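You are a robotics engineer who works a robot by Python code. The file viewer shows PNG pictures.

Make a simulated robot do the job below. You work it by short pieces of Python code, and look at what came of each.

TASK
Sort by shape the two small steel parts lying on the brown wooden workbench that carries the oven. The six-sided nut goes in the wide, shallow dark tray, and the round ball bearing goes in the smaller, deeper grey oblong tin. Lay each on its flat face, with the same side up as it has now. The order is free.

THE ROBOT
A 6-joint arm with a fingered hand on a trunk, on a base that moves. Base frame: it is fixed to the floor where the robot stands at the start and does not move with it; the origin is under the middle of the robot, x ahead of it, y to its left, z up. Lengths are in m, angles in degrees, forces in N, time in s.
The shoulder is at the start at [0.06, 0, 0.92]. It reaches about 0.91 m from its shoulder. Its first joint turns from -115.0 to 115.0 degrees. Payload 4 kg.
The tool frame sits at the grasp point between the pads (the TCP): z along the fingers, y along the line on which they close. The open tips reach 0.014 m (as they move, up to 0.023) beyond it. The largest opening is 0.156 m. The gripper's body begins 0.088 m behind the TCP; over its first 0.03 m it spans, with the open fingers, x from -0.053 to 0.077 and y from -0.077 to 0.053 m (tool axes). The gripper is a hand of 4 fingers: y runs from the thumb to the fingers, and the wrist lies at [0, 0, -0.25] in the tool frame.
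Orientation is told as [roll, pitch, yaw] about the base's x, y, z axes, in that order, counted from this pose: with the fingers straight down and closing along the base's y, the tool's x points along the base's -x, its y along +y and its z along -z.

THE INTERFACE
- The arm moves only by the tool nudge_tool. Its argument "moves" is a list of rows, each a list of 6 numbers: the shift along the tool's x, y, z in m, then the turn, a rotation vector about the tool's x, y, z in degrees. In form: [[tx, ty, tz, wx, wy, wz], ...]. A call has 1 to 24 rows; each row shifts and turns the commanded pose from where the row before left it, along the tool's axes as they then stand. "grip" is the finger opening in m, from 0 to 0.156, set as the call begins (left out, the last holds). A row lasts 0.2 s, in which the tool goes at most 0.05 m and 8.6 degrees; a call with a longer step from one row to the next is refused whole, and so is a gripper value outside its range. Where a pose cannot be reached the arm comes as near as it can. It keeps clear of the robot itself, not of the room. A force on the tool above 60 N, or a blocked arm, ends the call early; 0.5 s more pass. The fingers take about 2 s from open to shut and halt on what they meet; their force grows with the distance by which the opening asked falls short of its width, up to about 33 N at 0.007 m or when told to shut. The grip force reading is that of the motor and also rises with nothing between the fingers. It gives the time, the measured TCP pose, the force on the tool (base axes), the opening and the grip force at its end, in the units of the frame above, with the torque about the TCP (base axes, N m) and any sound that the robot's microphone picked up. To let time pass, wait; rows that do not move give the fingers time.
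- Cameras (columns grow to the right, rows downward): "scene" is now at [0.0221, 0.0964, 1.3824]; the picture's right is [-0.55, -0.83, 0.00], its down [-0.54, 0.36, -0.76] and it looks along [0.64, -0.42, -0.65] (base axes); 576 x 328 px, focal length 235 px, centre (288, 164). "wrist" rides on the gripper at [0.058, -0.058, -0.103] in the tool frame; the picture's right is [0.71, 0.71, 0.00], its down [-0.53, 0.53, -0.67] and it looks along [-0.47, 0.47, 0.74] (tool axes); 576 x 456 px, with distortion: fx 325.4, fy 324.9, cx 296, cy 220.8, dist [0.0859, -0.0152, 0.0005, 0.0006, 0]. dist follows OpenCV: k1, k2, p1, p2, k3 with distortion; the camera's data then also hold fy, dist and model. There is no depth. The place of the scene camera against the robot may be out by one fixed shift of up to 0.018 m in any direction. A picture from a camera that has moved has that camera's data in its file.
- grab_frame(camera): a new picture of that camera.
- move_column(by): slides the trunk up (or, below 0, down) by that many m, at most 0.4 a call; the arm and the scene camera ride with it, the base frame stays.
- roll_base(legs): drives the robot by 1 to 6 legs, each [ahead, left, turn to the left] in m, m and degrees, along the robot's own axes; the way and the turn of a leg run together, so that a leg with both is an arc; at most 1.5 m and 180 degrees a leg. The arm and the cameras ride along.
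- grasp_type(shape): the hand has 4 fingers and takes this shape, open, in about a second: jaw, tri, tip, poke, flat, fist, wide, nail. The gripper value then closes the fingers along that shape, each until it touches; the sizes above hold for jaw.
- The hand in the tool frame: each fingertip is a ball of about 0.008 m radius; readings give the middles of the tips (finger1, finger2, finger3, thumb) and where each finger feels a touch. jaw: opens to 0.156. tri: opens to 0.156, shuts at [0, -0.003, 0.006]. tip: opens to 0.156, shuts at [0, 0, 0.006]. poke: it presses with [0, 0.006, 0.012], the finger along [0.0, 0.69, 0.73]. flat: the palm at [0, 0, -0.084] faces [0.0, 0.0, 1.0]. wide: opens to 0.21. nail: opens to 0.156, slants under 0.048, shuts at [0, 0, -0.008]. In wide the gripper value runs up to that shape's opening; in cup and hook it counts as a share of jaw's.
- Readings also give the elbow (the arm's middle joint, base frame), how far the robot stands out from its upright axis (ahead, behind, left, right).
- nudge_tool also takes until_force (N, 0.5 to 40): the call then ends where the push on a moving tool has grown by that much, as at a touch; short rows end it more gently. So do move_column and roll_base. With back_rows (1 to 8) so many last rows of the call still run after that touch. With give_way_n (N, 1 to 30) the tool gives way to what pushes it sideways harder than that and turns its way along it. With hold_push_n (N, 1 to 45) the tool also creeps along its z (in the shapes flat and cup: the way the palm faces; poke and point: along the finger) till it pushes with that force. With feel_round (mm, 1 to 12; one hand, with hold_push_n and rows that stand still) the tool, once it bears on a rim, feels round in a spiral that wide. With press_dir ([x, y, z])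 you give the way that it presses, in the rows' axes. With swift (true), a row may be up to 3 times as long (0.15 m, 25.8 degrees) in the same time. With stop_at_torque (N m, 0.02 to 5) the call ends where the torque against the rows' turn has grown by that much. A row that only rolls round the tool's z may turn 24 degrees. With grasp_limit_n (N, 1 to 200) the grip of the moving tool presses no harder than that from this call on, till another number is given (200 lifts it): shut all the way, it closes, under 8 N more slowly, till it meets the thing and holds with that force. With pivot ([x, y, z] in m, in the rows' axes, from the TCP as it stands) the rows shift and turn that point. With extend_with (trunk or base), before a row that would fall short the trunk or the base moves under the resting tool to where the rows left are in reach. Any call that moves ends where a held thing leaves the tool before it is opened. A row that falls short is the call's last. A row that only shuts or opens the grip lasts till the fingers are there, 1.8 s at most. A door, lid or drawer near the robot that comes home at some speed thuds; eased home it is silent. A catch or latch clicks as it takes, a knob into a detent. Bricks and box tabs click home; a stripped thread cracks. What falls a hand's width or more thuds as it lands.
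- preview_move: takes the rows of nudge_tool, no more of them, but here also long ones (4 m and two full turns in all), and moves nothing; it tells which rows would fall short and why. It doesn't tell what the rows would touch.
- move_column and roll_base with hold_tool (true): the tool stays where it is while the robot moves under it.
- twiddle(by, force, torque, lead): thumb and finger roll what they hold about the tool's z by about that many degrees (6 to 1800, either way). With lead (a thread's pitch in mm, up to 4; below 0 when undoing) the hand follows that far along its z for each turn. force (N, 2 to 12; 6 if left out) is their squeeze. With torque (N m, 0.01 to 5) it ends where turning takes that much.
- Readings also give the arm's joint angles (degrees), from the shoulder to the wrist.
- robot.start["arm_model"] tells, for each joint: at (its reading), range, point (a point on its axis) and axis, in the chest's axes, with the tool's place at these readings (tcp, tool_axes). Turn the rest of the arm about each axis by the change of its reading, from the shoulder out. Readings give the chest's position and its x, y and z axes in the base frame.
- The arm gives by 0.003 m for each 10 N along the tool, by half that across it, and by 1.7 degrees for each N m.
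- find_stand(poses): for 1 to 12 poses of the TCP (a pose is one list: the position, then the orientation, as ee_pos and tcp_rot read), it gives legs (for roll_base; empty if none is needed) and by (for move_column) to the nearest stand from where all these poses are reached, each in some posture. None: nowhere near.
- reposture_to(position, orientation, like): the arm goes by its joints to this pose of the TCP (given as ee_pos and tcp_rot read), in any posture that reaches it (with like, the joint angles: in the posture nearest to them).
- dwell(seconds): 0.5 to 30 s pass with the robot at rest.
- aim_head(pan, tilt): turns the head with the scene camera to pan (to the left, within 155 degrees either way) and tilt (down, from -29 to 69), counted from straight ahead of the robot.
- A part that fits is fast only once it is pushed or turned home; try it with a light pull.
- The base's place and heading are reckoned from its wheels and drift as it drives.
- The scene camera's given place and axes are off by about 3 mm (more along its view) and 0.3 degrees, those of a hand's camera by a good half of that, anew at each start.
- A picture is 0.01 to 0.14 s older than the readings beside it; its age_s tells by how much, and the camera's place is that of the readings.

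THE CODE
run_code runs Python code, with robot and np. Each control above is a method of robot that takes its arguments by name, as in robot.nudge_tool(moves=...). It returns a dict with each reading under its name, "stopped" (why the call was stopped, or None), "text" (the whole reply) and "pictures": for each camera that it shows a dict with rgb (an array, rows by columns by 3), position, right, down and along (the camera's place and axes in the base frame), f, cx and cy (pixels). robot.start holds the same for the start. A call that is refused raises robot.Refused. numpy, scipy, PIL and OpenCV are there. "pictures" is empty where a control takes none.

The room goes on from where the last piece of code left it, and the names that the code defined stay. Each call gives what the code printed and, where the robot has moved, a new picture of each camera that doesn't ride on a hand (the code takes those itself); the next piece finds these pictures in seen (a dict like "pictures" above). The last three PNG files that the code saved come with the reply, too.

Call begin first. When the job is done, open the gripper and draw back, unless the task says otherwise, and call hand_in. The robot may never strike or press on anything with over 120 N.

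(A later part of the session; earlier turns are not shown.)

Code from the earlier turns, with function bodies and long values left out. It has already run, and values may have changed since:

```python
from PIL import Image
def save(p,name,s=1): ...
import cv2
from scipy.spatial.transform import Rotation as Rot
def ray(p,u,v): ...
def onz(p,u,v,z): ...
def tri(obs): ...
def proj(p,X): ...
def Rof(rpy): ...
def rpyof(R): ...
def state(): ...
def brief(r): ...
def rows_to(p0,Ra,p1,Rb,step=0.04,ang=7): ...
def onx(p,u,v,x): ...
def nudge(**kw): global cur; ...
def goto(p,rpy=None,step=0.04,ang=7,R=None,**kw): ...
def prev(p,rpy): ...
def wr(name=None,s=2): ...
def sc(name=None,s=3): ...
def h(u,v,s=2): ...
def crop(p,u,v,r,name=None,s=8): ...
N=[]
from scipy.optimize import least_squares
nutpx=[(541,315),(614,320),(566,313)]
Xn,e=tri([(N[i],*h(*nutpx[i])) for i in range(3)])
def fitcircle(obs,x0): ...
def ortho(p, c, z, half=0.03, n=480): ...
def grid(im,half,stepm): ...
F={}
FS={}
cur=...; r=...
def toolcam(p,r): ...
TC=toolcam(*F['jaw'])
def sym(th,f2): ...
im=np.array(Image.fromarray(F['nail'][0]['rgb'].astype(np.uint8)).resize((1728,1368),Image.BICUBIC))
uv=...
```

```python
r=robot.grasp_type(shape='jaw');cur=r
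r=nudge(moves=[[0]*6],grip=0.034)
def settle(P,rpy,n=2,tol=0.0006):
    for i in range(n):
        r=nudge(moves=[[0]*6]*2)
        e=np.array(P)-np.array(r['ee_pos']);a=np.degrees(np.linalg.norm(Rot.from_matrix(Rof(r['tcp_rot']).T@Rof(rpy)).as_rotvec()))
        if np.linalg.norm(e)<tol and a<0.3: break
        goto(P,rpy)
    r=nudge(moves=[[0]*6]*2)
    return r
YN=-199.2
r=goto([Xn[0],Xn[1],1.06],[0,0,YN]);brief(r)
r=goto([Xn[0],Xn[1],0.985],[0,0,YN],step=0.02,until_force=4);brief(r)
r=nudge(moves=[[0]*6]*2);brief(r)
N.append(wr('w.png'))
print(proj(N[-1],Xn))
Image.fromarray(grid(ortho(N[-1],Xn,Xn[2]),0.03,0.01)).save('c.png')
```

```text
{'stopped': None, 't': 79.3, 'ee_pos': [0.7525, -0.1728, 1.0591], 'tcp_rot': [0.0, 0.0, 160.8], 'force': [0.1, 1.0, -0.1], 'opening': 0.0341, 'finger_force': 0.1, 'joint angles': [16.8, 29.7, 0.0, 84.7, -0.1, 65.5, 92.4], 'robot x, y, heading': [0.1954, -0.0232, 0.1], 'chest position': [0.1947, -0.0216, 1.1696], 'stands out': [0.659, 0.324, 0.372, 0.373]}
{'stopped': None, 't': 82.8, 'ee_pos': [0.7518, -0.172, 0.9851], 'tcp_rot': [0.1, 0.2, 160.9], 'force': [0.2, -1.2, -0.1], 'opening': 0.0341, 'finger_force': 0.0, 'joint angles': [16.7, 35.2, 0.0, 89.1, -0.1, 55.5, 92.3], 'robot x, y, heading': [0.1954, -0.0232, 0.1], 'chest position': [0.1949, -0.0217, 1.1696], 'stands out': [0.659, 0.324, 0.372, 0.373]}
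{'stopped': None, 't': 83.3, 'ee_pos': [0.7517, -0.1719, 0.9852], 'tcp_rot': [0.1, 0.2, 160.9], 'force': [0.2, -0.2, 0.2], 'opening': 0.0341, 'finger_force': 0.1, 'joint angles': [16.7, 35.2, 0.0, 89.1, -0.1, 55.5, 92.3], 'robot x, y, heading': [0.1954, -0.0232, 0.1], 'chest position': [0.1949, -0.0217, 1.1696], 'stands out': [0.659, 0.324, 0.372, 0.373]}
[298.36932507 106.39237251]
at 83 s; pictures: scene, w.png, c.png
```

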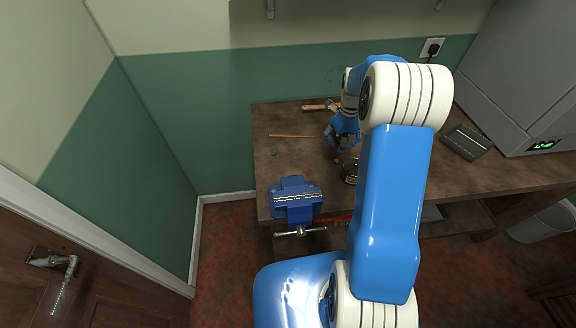

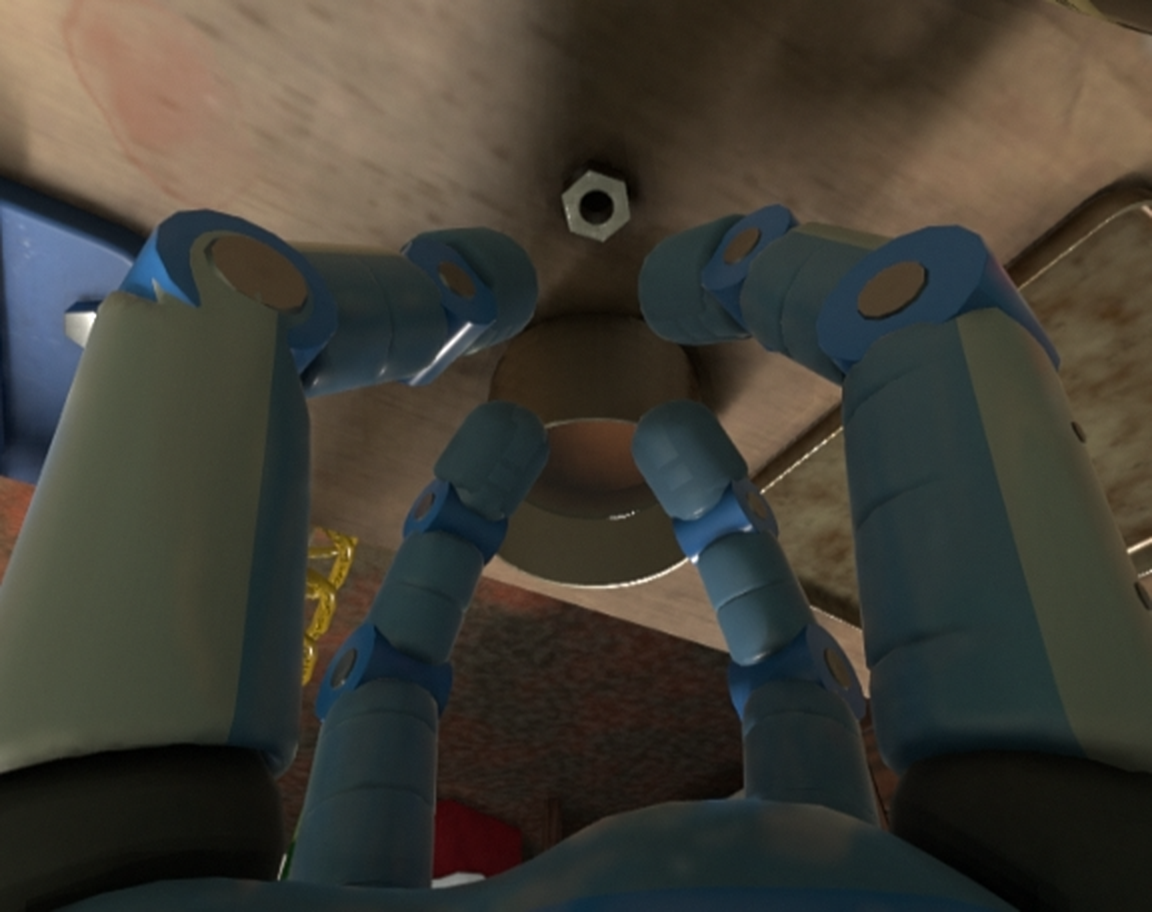

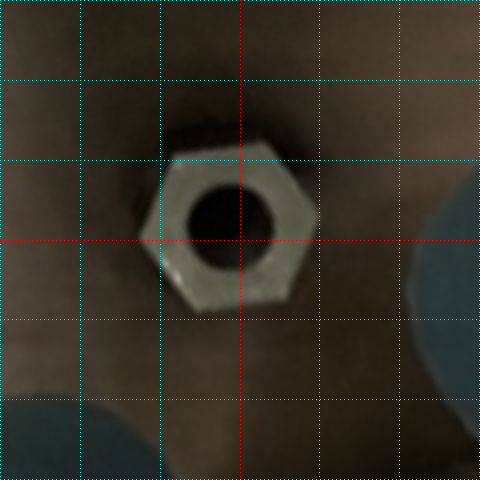

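```python
r=goto([0.753,-0.172,0.925],[0,0,YN],step=0.006,until_force=2.5);brief(r)
r=nudge(moves=[[0]*6]*2);brief(r);print(r['text'])
N.append(wr('w.png'))
Image.fromarray(grid(ortho(N[-1],Xn,Xn[2]),0.03,0.01)).save('c.png')
```

```text
{'stopped': None, 't': 86.3, 'ee_pos': [0.7528, -0.1729, 0.9233], 'tcp_rot': [-0.4, -0.1, 161.0], 'force': [-0.6, 0.2, 0.0], 'opening': 0.0341, 'finger_force': 0.0, 'joint angles': [17.0, 41.5, 0.0, 89.8, 0.6, 48.7, 91.6], 'robot x, y, heading': [0.1954, -0.0232, 0.1], 'chest position': [0.1949, -0.0216, 1.1696], 'stands out': [0.659, 0.324, 0.372, 0.373]}
{'stopped': None, 't': 86.8, 'ee_pos': [0.7527, -0.173, 0.9236], 'tcp_rot': [-0.4, -0.1, 161.0], 'force': [0.3, 0.0, -0.2], 'opening': 0.0341, 'finger_force': 0.1, 'joint angles': [17.0, 41.4, 0.0, 89.9, 0.6, 48.7, 91.6], 'robot x, y, heading': [0.1954, -0.0232, 0.1], 'chest position': [0.1948, -0.0217, 1.1696], 'stands out': [0.659, 0.324, 0.372, 0.373]}
t: 86.8
ee_pos: [0.7527, -0.173, 0.9236]
tcp_rot: [-0.4, -0.1, 161.0]
force: [0.3, 0.0, -0.2]
mean force: [-0.06, 0.39, 0.29]
torque: [0.02, -0.01, -0.02]
opening: 0.0341
finger_force: 0.1
shape: jaw
fingertips: [[0.0242, -0.0005, 0.006], [0.0001, 0.0235, 0.0055], [-0.0255, -0.0001, 0.0061], [0.0003, -0.0254, 0.0054]]
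joint angles: [17.0, 41.4, 0.0, 89.9, 0.6, 48.7, 91.6]
elbow: [0.4796, -0.0909, 1.3797]
joints allow a turn about the tool's z of: [80.0, -260.0]
trunk travel left (down, up): [-0.725, 0.265]
robot x, y, heading: [0.1954, -0.0232, 0.1]
stands out: [0.659, 0.324, 0.372, 0.373]
chest position: [0.1948, -0.0217, 1.1696]
chest axes: [[1.0, -0.0003, 0.0001], [0.0003, 1.0, 0.0], [-0.0001, 0.0, 1.0]]
head pan, tilt: [-10.0, 52.1]
at 87 s; pictures: scene, w.png, c.png
```

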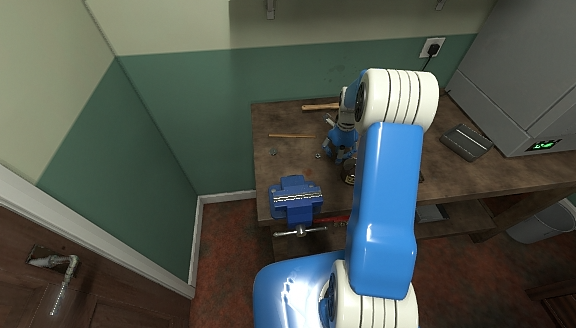

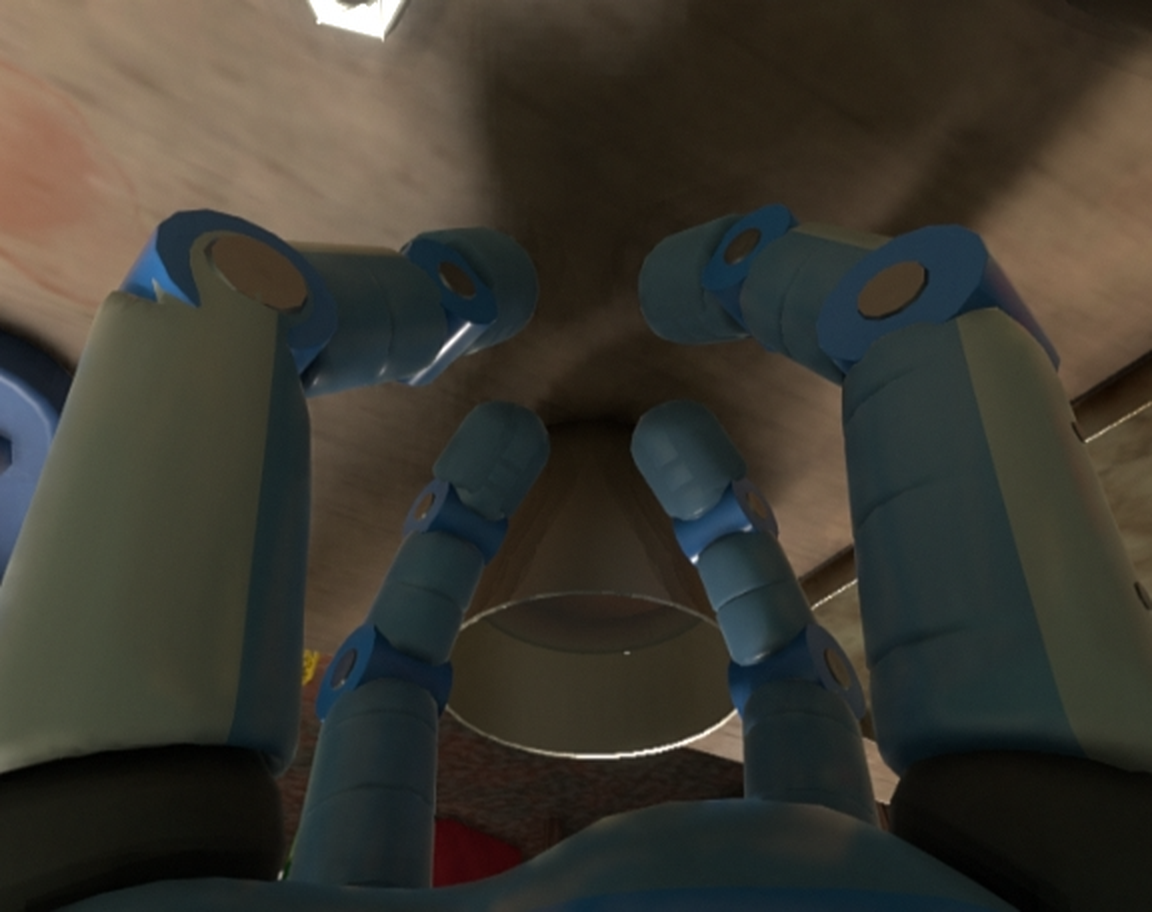

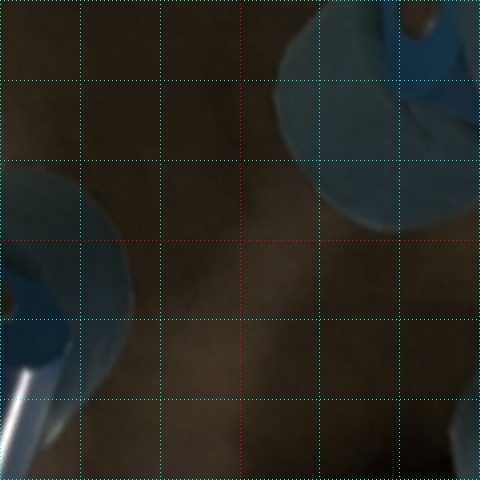

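```python
print(onz(N[-1],*h(345,-10),0.8865))
r=goto([0.753,-0.172,1.05],[0,0,YN],step=0.015);brief(r)
r=goto([0.72,-0.10,1.05],[0,0,-100]);r=nudge(moves=[[0]*6]*2);brief(r)
M=[wr('w.png')]
r=goto([0.70,-0.13,1.05],[0,0,-20]);r=nudge(moves=[[0]*6]*2);brief(r)
M.append(wr('w2.png'))
```

```text
[ 0.78944972 -0.10570198  0.8865    ]
{'stopped': None, 't': 89.0, 'ee_pos': [0.7535, -0.1724, 1.0514], 'tcp_rot': [0.0, 0.3, 160.5], 'force': [0.2, -0.2, -0.1], 'opening': 0.0341, 'finger_force': 0.0, 'joint angles': [16.7, 30.2, 0.0, 85.3, -0.1, 64.2, 92.9], 'robot x, y, heading': [0.1954, -0.0232, 0.1], 'chest position': [0.195, -0.0217, 1.1696], 'stands out': [0.66, 0.324, 0.372, 0.373]}
{'stopped': None, 't': 92.9, 'ee_pos': [0.7199, -0.0997, 1.0506], 'tcp_rot': [0.0, -0.2, -99.9], 'force': [-0.7, 0.7, -0.9], 'opening': 0.0341, 'finger_force': 0.0, 'joint angles': [9.2, 22.0, 0.0, 98.1, -0.2, 59.9, 0.9], 'robot x, y, heading': [0.1954, -0.0232, 0.1], 'chest position': [0.195, -0.0217, 1.1696], 'stands out': [0.591, 0.324, 0.372, 0.373]}
{'stopped': None, 't': 96.2, 'ee_pos': [0.7002, -0.1289, 1.0494], 'tcp_rot': [0.1, 0.2, -20.1], 'force': [0.4, 0.4, 0.3], 'opening': 0.0341, 'finger_force': 0.0, 'joint angles': [13.6, 20.0, 0.0, 101.3, 0.2, 58.9, -83.7], 'robot x, y, heading': [0.1954, -0.0232, 0.1], 'chest position': [0.1949, -0.0216, 1.1696], 'stands out': [0.57, 0.324, 0.372, 0.373]}
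at 96 s; pictures: scene, w.png, w2.png
```

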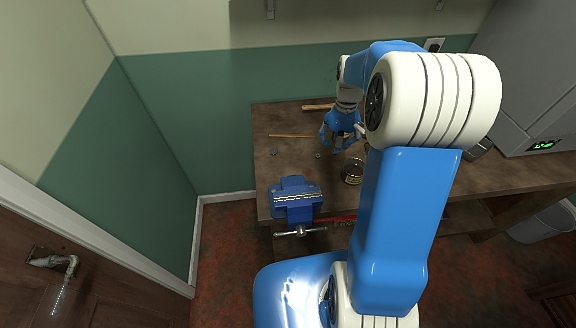

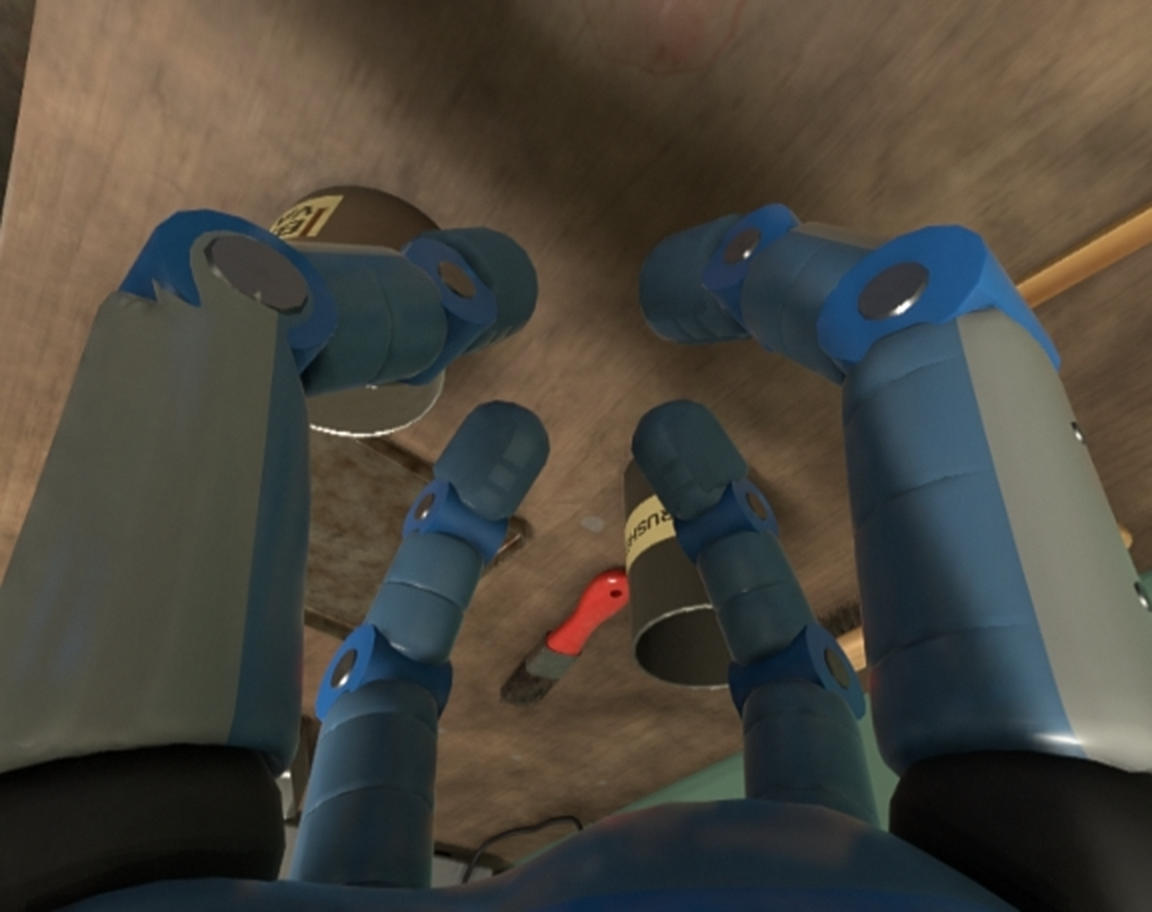

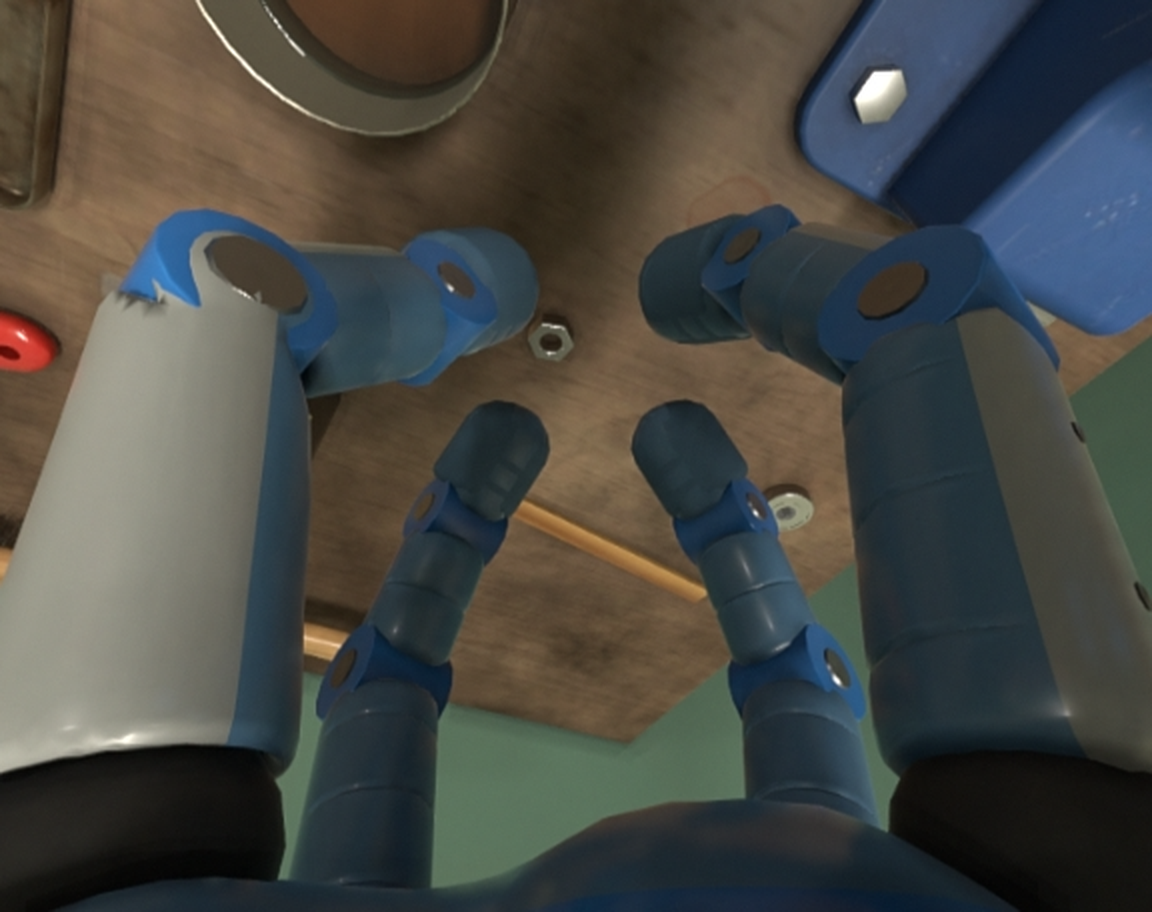

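```python
Xn2=onz(M[1],*h(551,342),0.8862);print(Xn2)
print('bearing',onz(M[1],*h(789,512),0.8861))
r=goto([Xn2[0],Xn2[1],1.0],[0,0,-20]);r=nudge(moves=[[0]*6]*2);brief(r)
M.append(wr('w.png'))
Image.fromarray(np.hstack([grid(ortho(p,Xn2,Xn2[2]),0.03,0.01) for p in M[1:]])).save('c.png')
```

```text
[ 0.79037489 -0.10711376  0.8862    ]
bearing [0.84247963 0.06983868 0.8861    ]
{'stopped': None, 't': 99.3, 'ee_pos': [0.7899, -0.1084, 0.9992], 'tcp_rot': [0.1, 0.2, -20.2], 'force': [-1.1, 0.3, -0.3], 'opening': 0.0343, 'finger_force': 0.1, 'joint angles': [9.1, 38.2, 0.0, 81.5, 0.2, 60.4, -79.1], 'robot x, y, heading': [0.1954, -0.0232, 0.1], 'chest position': [0.1951, -0.0224, 1.1702], 'stands out': [0.66, 0.324, 0.372, 0.373]}
at 99 s; pictures: scene, w.png, c.png
```

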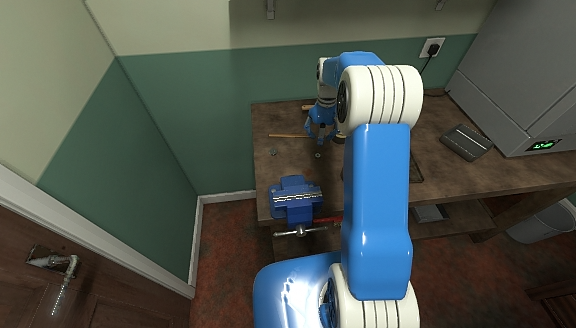

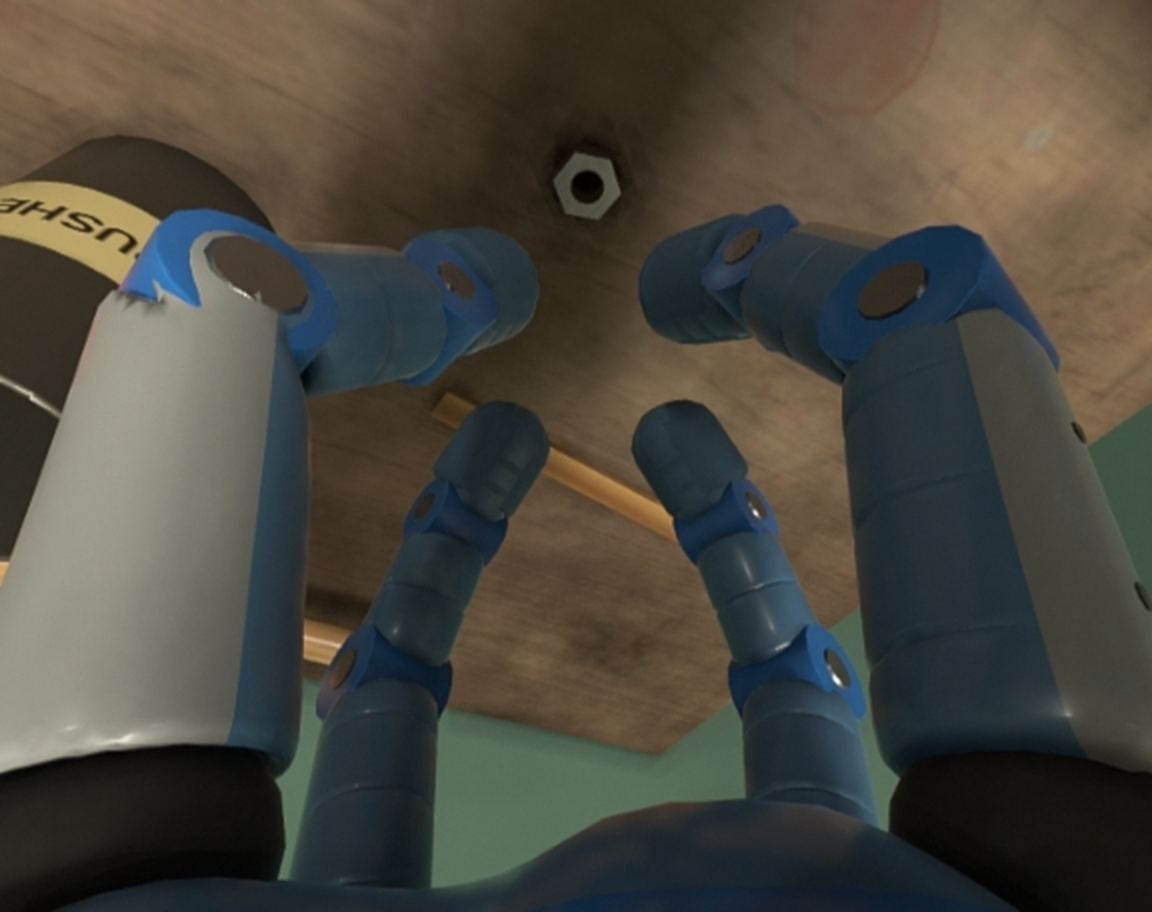

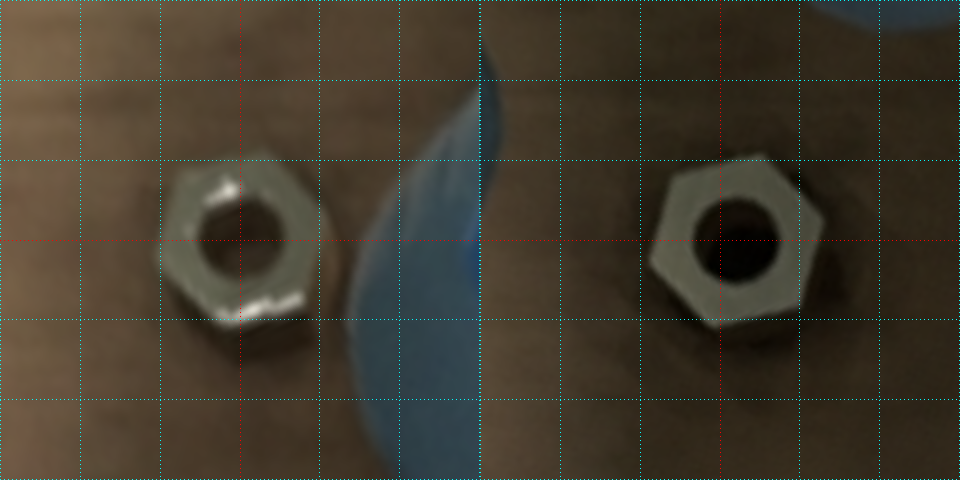

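```python
Xn2=np.array([0.7904,-0.109,0.8862]);YN=-17
r=goto([Xn2[0],Xn2[1],0.915],[0,0,YN],step=0.008,until_force=2.5);brief(r)
r=nudge(moves=[[0]*6]*2);brief(r)
M.append(wr('w.png'))
Image.fromarray(grid(ortho(M[-1],Xn2,Xn2[2]),0.03,0.01)).save('c.png')
```

```text
{'stopped': None, 't': 103.3, 'ee_pos': [0.7908, -0.1074, 0.9128], 'tcp_rot': [0.2, -0.2, -17.0], 'force': [-0.2, -0.2, 0.5], 'opening': 0.0343, 'finger_force': 0.0, 'joint angles': [9.1, 46.1, 0.0, 83.5, 0.2, 50.2, -82.2], 'robot x, y, heading': [0.1954, -0.0232, 0.1], 'chest position': [0.1956, -0.0225, 1.1702], 'stands out': [0.662, 0.324, 0.372, 0.373]}
{'stopped': None, 't': 103.7, 'ee_pos': [0.7908, -0.1074, 0.9129], 'tcp_rot': [0.2, -0.2, -17.0], 'force': [0.3, -0.5, 0.6], 'opening': 0.0343, 'finger_force': 0.1, 'joint angles': [9.1, 46.1, 0.0, 83.5, 0.2, 50.2, -82.2], 'robot x, y, heading': [0.1954, -0.0232, 0.1], 'chest position': [0.1956, -0.0225, 1.1702], 'stands out': [0.662, 0.324, 0.372, 0.373]}
at 104 s; pictures: scene, w.png, c.png
```

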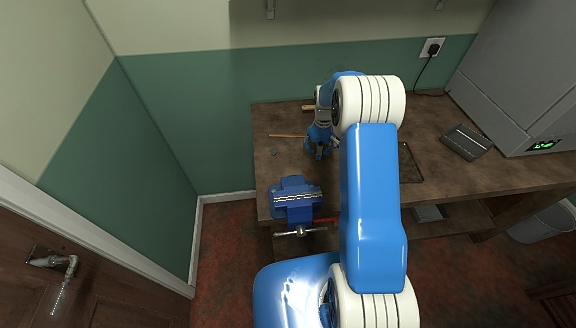

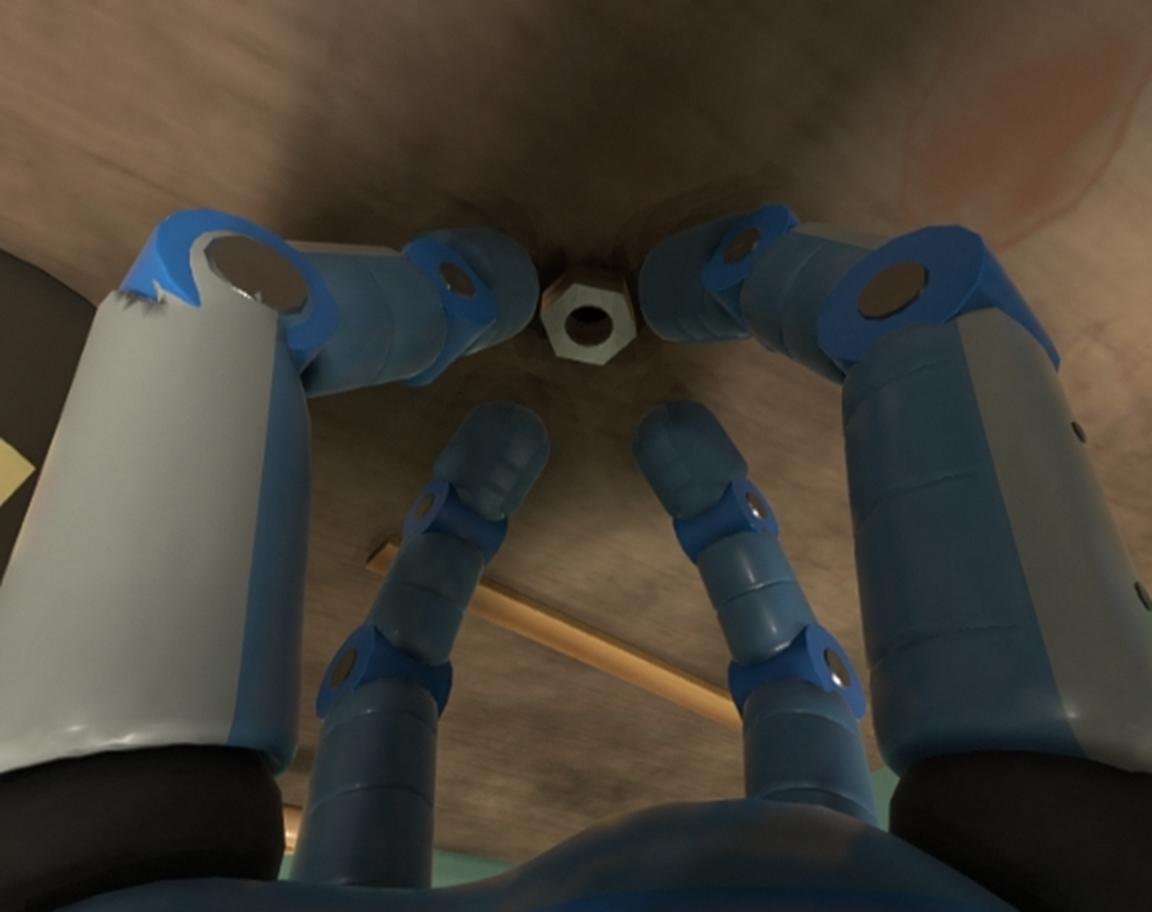

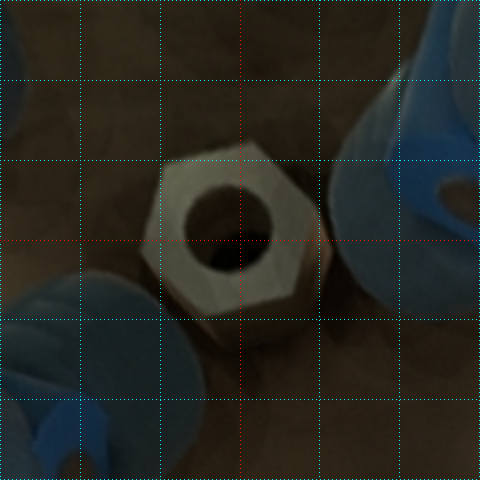

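```python
r=nudge(moves=[[0,0,0.003,0,0,0]]*5+[[0,0,0.001,0,0,0]]*16,until_force=2.5);print(r['text'])
r=nudge(moves=[[0]*6]*3);print(r['text'])
M.append(wr('w.png'))
```

```text
t: 106.6
ee_pos: [0.7919, -0.1077, 0.8955]
tcp_rot: [0.2, -0.2, -17.0]
force: [0.3, -0.2, 0.4]
torque: [0.01, 0.03, -0.01]
opening: 0.0346
finger_force: 0.0
shape: jaw
fingertips: [[0.025, -0.0003, 0.0055], [-0.0001, 0.0247, 0.0066], [-0.0255, -0.0001, 0.0061], [0.0003, -0.0254, 0.0054]]
joint angles: [9.1, 48.1, 0.0, 83.3, 0.2, 48.3, -82.3]
elbow: [0.5085, -0.0645, 1.3484]
joints allow a turn about the tool's z of: [250.0, -90.0]
trunk travel left (down, up): [-0.725, 0.265]
robot x, y, heading: [0.1954, -0.0232, 0.1]
stands out: [0.662, 0.324, 0.372, 0.373]
chest position: [0.1955, -0.0225, 1.1702]
chest axes: [[1.0, -0.0003, 0.0001], [0.0003, 1.0, 0.0], [-0.0001, 0.0, 1.0]]
head pan, tilt: [-10.0, 52.1]
stopped in row 12: the force on the tool changed by as much as was asked; the commanded pose now lies on the row's line, as far along as the tool got
t: 107.2
ee_pos: [0.7919, -0.1077, 0.8955]
tcp_rot: [0.2, -0.2, -17.0]
force: [-0.5, 0.4, 0.6]
mean force: [-0.53, 0.01, 0.4]
torque: [0.04, 0.01, -0.02]
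opening: 0.0346
finger_force: 0.1
shape: jaw
fingertips: [[0.025, -0.0003, 0.0055], [-0.0001, 0.0247, 0.0066], [-0.0255, -0.0001, 0.0061], [0.0003, -0.0254, 0.0054]]
touch: [[0.0243, -0.0011, 0.0153], -, -, -]
joint angles: [9.1, 48.1, 0.0, 83.3, 0.2, 48.3, -82.2]
elbow: [0.5085, -0.0645, 1.3484]
joints allow a turn about the tool's z of: [250.0, -90.0]
trunk travel left (down, up): [-0.725, 0.265]
robot x, y, heading: [0.1954, -0.0232, 0.1]
stands out: [0.662, 0.324, 0.372, 0.373]
chest position: [0.1956, -0.0225, 1.1702]
chest axes: [[1.0, -0.0003, 0.0], [0.0003, 1.0, 0.0], [0.0, 0.0, 1.0]]
head pan, tilt: [-10.0, 52.1]
at 107 s; pictures: scene, w.png
```

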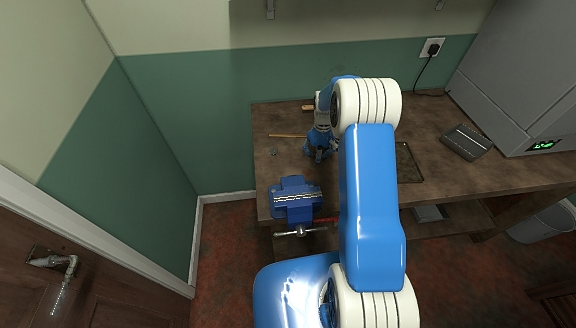

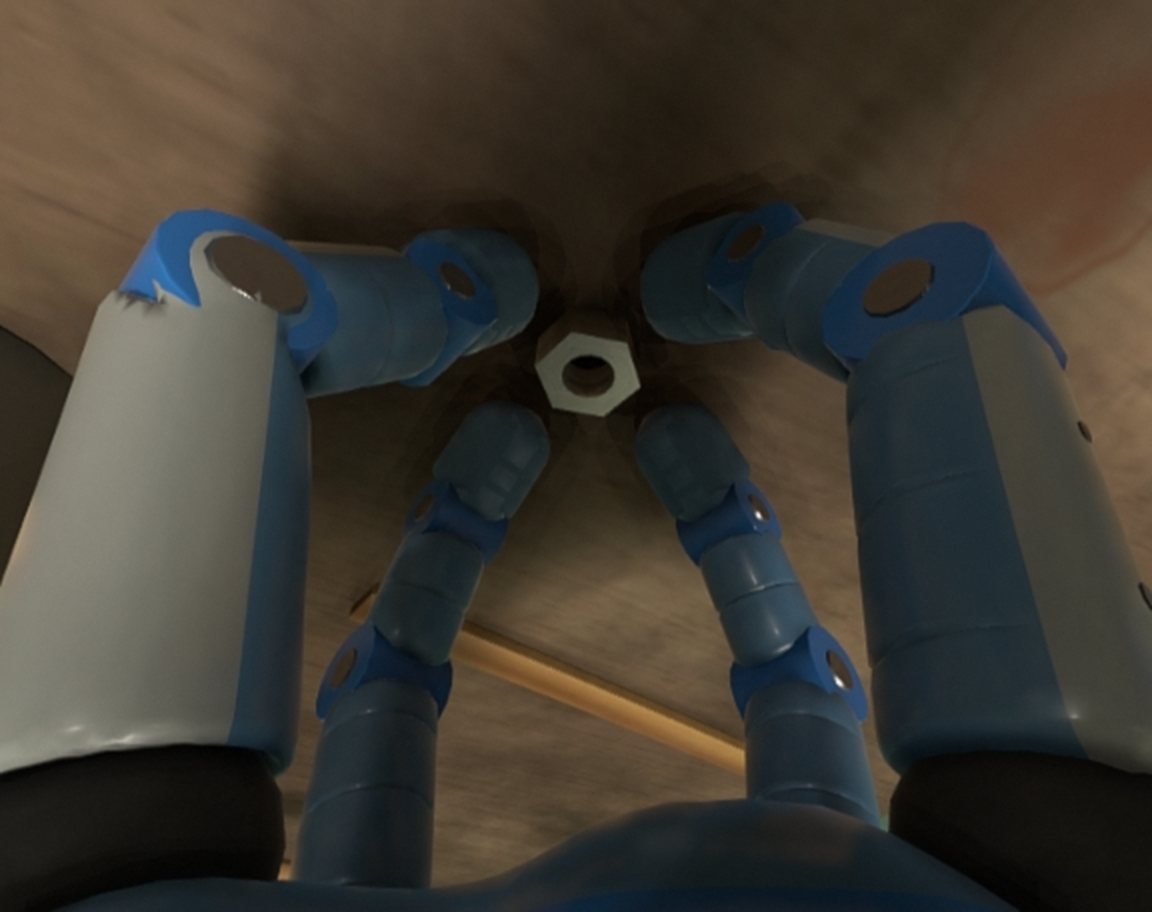

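```python
r=nudge(moves=[[0]*6]*8,grip=0.0,grasp_limit_n=6,hold_push_n=2);print(r['text'])
M.append(wr('w.png'))
```

```text
t: 109.6
ee_pos: [0.7919, -0.1078, 0.8955]
tcp_rot: [0.2, -0.2, -17.0]
force: [0.4, -0.5, 3.1]
mean force: [0.1, -0.11, 1.79]
torque: [-0.04, -0.02, -0.01]
opening: 0.0158
finger_force: 6.4
shape: jaw
fingertips: [[0.0169, -0.0003, 0.006], [0.0, 0.0141, 0.0064], [-0.0159, 0.0005, 0.0054], [0.0001, -0.0161, 0.0055]]
touch: [[0.0103, -0.0022, 0.0062], [-0.0005, 0.0092, 0.0059], [-0.0114, 0.0008, 0.0068], [0.0009, -0.012, 0.0079]]
joint angles: [9.1, 48.1, 0.0, 83.3, 0.2, 48.3, -82.2]
elbow: [0.5085, -0.0645, 1.3484]
joints allow a turn about the tool's z of: [250.0, -90.0]
trunk travel left (down, up): [-0.725, 0.265]
robot x, y, heading: [0.1954, -0.0232, 0.1]
stands out: [0.655, 0.324, 0.372, 0.373]
chest position: [0.1955, -0.0224, 1.1702]
chest axes: [[1.0, -0.0003, 0.0002], [0.0003, 1.0, 0.0], [-0.0002, 0.0, 1.0]]
head pan, tilt: [-10.0, 52.1]
at 110 s; pictures: scene, w.png
```

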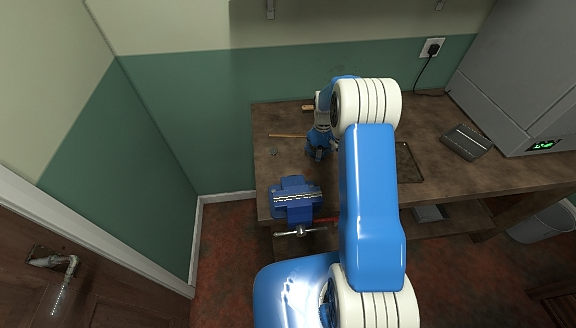

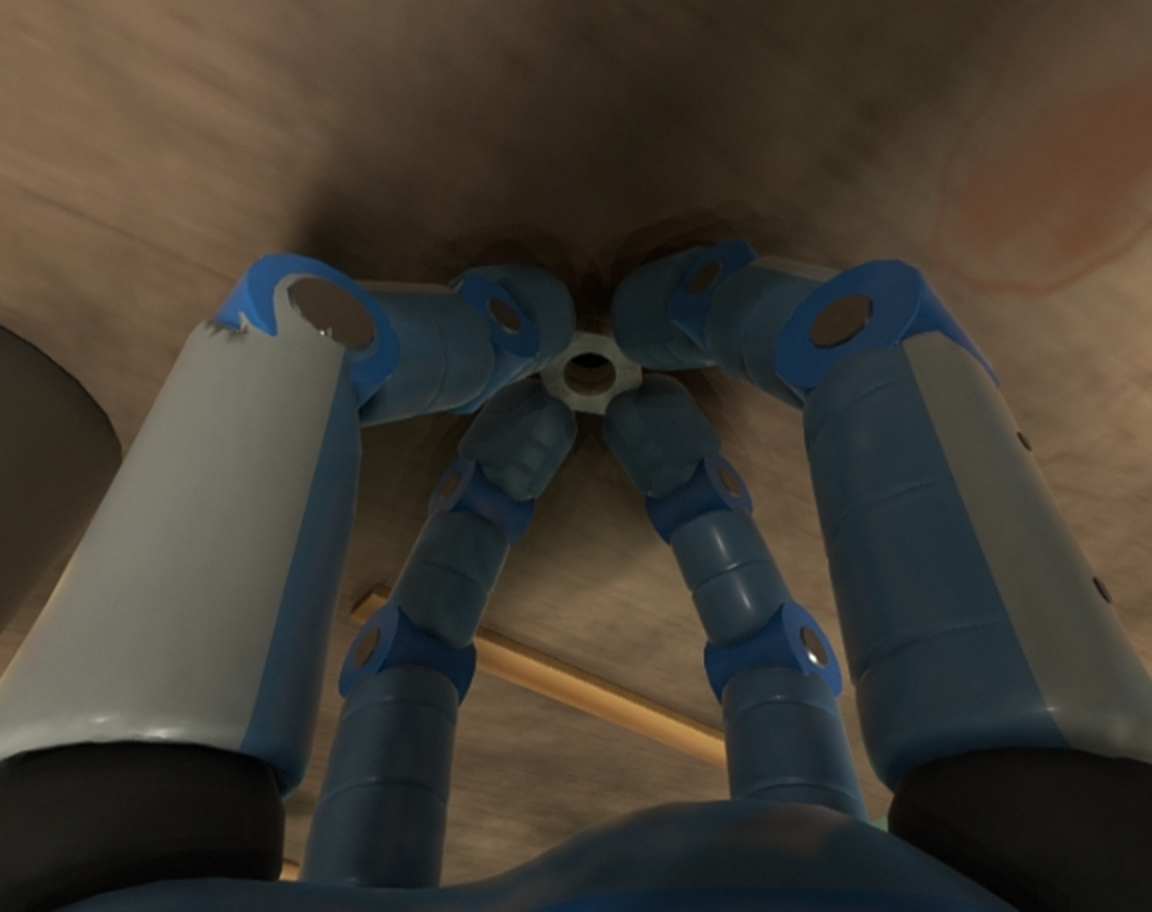

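```python
def short(r):
    print({k:r.get(k) for k in('stopped','t','ee_pos','tcp_rot','force','mean force','opening','finger_force','touch')})
    for l in r['text'].split('\n'):
        if any(w in l for w in('sound','heard','thud','click','left the')): print(l)
r=nudge(moves=[[0,0,-0.003,0,0,0]]*4+[[0]*6]*3);short(r)
M.append(wr('w.png'))
```

```text
{'stopped': None, 't': 111.1, 'ee_pos': [0.7916, -0.1059, 0.9078], 'tcp_rot': [0.2, -0.2, -17.0], 'force': [-0.1, -0.6, -0.7], 'mean force': [-0.31, 0.23, -0.17], 'opening': 0.0156, 'finger_force': 6.2, 'touch': [[0.011, -0.0027, 0.0067], [0.0, 0.0089, 0.0061], [-0.0111, 0.0, 0.0055], [-0.0007, -0.01, 0.0062]]}
at 111 s; pictures: scene, w.png
```

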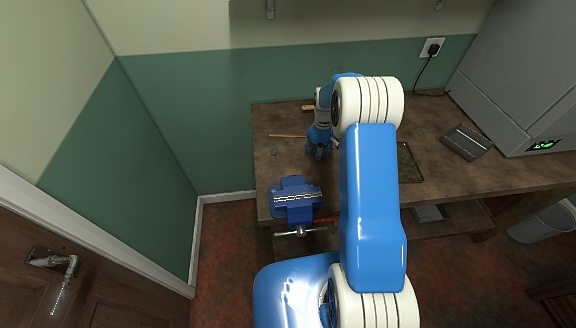

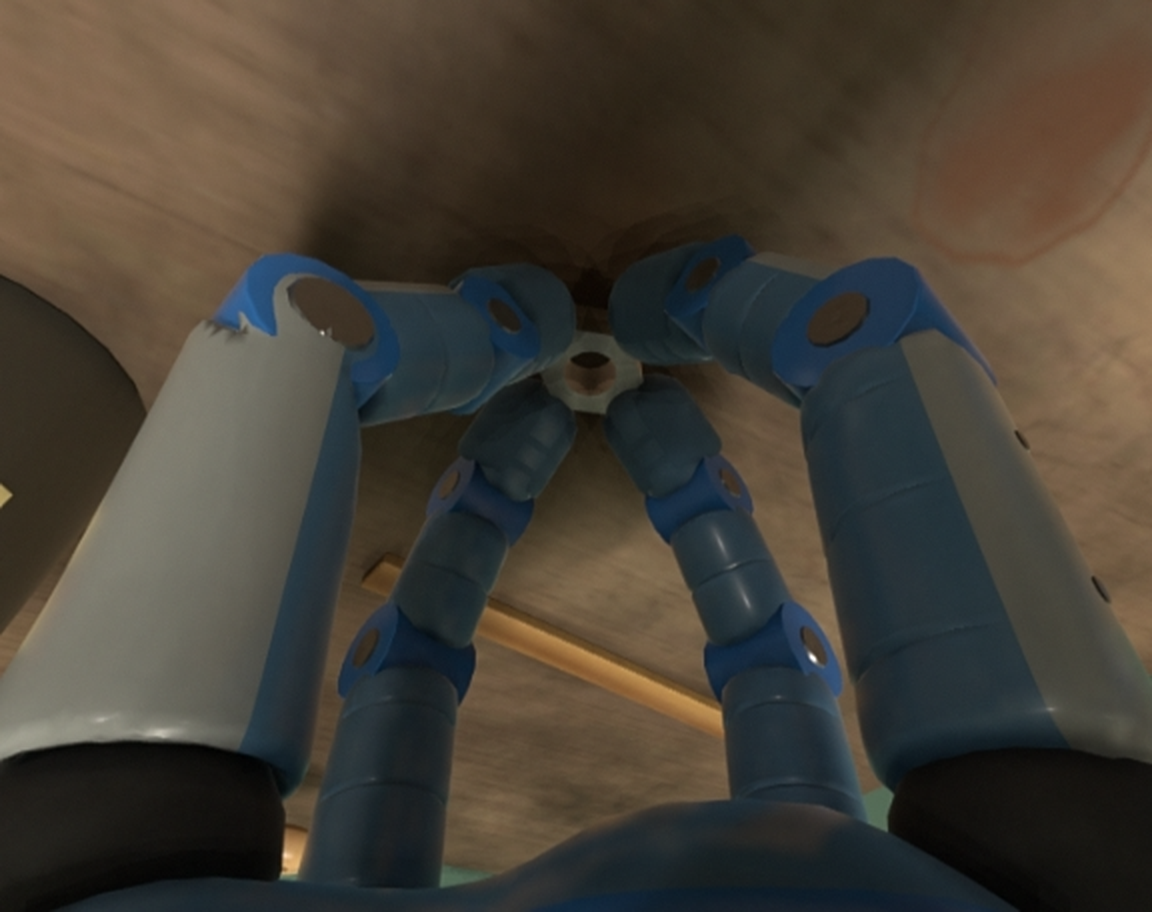

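```python
r=goto([0.7916,-0.107,1.02],[0,0,YN],step=0.01);short(r)
if not r['stopped']:
    r=goto([0.715,-0.387,1.02],[0,0,YN],step=0.02);short(r)
    r=nudge(moves=[[0]*6]*2);short(r)
T=[wr('w.png')]
Image.fromarray(grid(ortho(T[-1],[0.715,-0.387],0.885,0.15,720),0.15,0.05)).save('c.png')
```

```text
{'stopped': None, 't': 113.9, 'ee_pos': [0.7912, -0.1084, 1.02], 'tcp_rot': [-0.3, 0.1, -16.5], 'force': [-0.3, -0.1, 0.0], 'mean force': None, 'opening': 0.0154, 'finger_force': 5.9, 'touch': [[0.0112, -0.0015, 0.0069], [-0.0002, 0.0098, 0.0065], [-0.011, -0.0003, 0.0073], [-0.0002, -0.0099, 0.0061]]}
{'stopped': None, 't': 117.5, 'ee_pos': [0.7138, -0.3855, 1.0201], 'tcp_rot': [-0.2, 0.1, -17.0], 'force': [-0.8, 0.3, 0.6], 'mean force': None, 'opening': 0.0154, 'finger_force': 5.8, 'touch': [[0.0113, -0.0011, 0.007], [-0.0011, 0.0084, 0.0061], [-0.0114, 0.0, 0.0066], [0.0004, -0.0105, 0.0058]]}
{'stopped': None, 't': 118.0, 'ee_pos': [0.7139, -0.3857, 1.0201], 'tcp_rot': [-0.2, 0.1, -17.0], 'force': [-0.4, -0.5, 0.5], 'mean force': [0.11, 0.28, -0.08], 'opening': 0.0155, 'finger_force': 6.0, 'touch': [[0.0115, -0.0009, 0.007], [-0.0009, 0.0084, 0.0058], [-0.0106, 0.0, 0.0072], [0.0001, -0.0104, 0.0056]]}
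at 118 s; pictures: scene, w.png, c.png
```

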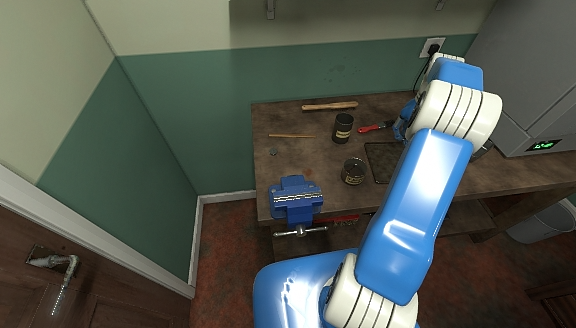

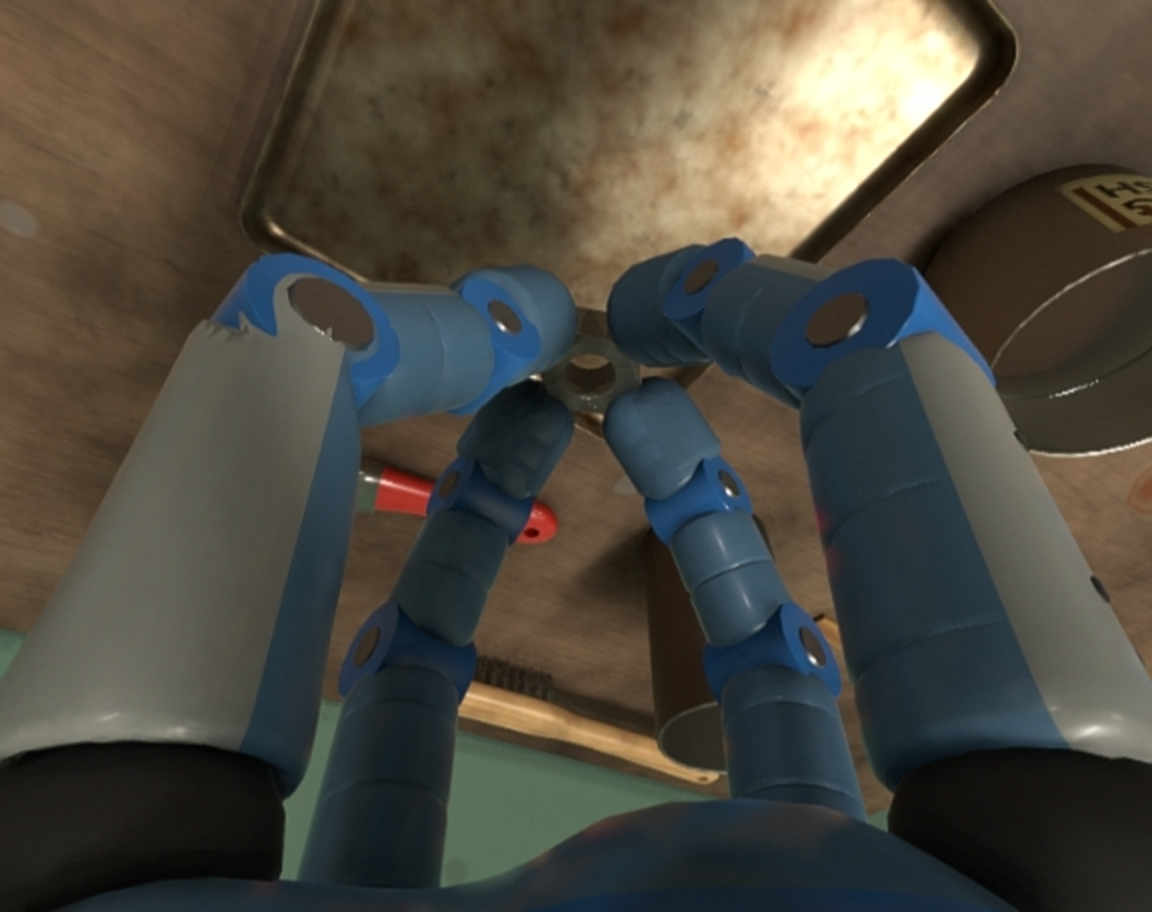

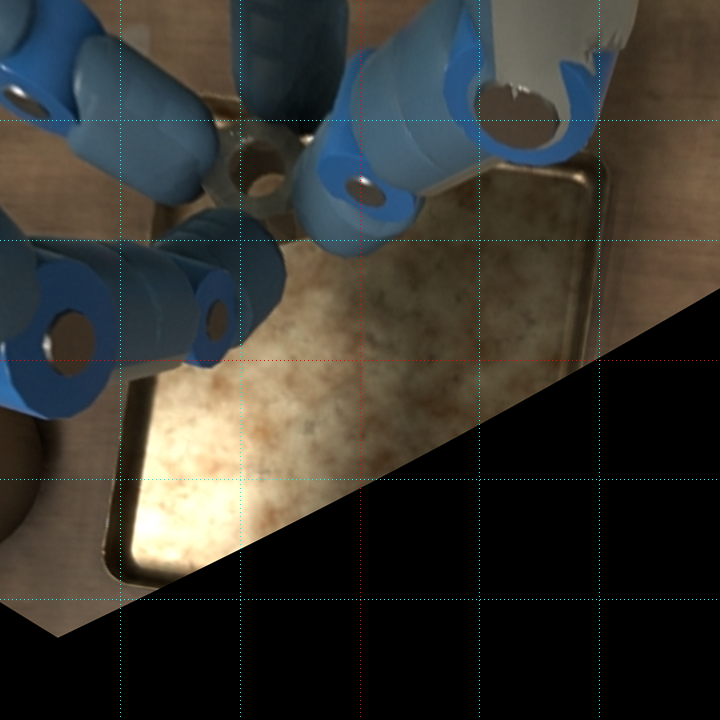

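```python
r=goto([0.714,-0.386,0.915],[0,0,YN],step=0.01,until_force=3);short(r)
r=nudge(moves=[[0]*6]*2);short(r)
if not r['stopped']:
    r=nudge(moves=[[0,0,0.002,0,0,0]]*4+[[0,0,0.001,0,0,0]]*18,until_force=2);short(r)
    r=nudge(moves=[[0]*6]*3);short(r)
T.append(wr('w.png'))
```

```text
{'stopped': None, 't': 122.7, 'ee_pos': [0.7153, -0.3852, 0.9151], 'tcp_rot': [0.5, -0.1, -17.1], 'force': [-0.4, 0.2, -0.1], 'mean force': None, 'opening': 0.0161, 'finger_force': 6.2, 'touch': [[0.0107, -0.0016, 0.0056], [0.0001, 0.0094, 0.0069], [-0.0105, 0.0003, 0.0062], [0.0002, -0.0097, 0.0059]]}
{'stopped': None, 't': 123.2, 'ee_pos': [0.7152, -0.3851, 0.9152], 'tcp_rot': [0.5, -0.2, -17.1], 'force': [0.7, 0.0, -0.3], 'mean force': [0.02, 0.02, -0.2], 'opening': 0.016, 'finger_force': 5.8, 'touch': [[0.0105, -0.0004, 0.0063], [-0.0002, 0.0089, 0.0063], [-0.0103, 0.0011, 0.0068], [-0.0004, -0.0101, 0.0065]]}
{'stopped': "stopped in row 12: the force on the tool changed by as much as was asked; the commanded pose now lies on the row's line, as far along as the tool got", 't': 126.2, 'ee_pos': [0.7142, -0.3858, 0.9003], 'tcp_rot': [0.4, -0.1, -16.9], 'force': [-0.5, 0.1, -0.4], 'mean force': None, 'opening': 0.0154, 'finger_force': 6.2, 'touch': [[0.0112, -0.0011, 0.0073], [0.0004, 0.0092, 0.0064], [-0.0112, 0.0, 0.007], [-0.0002, -0.0099, 0.0066]]}
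{'stopped': None, 't': 126.9, 'ee_pos': [0.7143, -0.3858, 0.9003], 'tcp_rot': [0.4, -0.4, -17.0], 'force': [-0.4, -0.1, 0.7], 'mean force': [-0.05, 0.13, 0.23], 'opening': 0.0154, 'finger_force': 6.2, 'touch': [[0.0115, -0.0012, 0.0069], [0.0, 0.0087, 0.006], [-0.0106, 0.001, 0.0073], [0.0001, -0.0103, 0.0063]]}
at 127 s; pictures: scene, w.png
```

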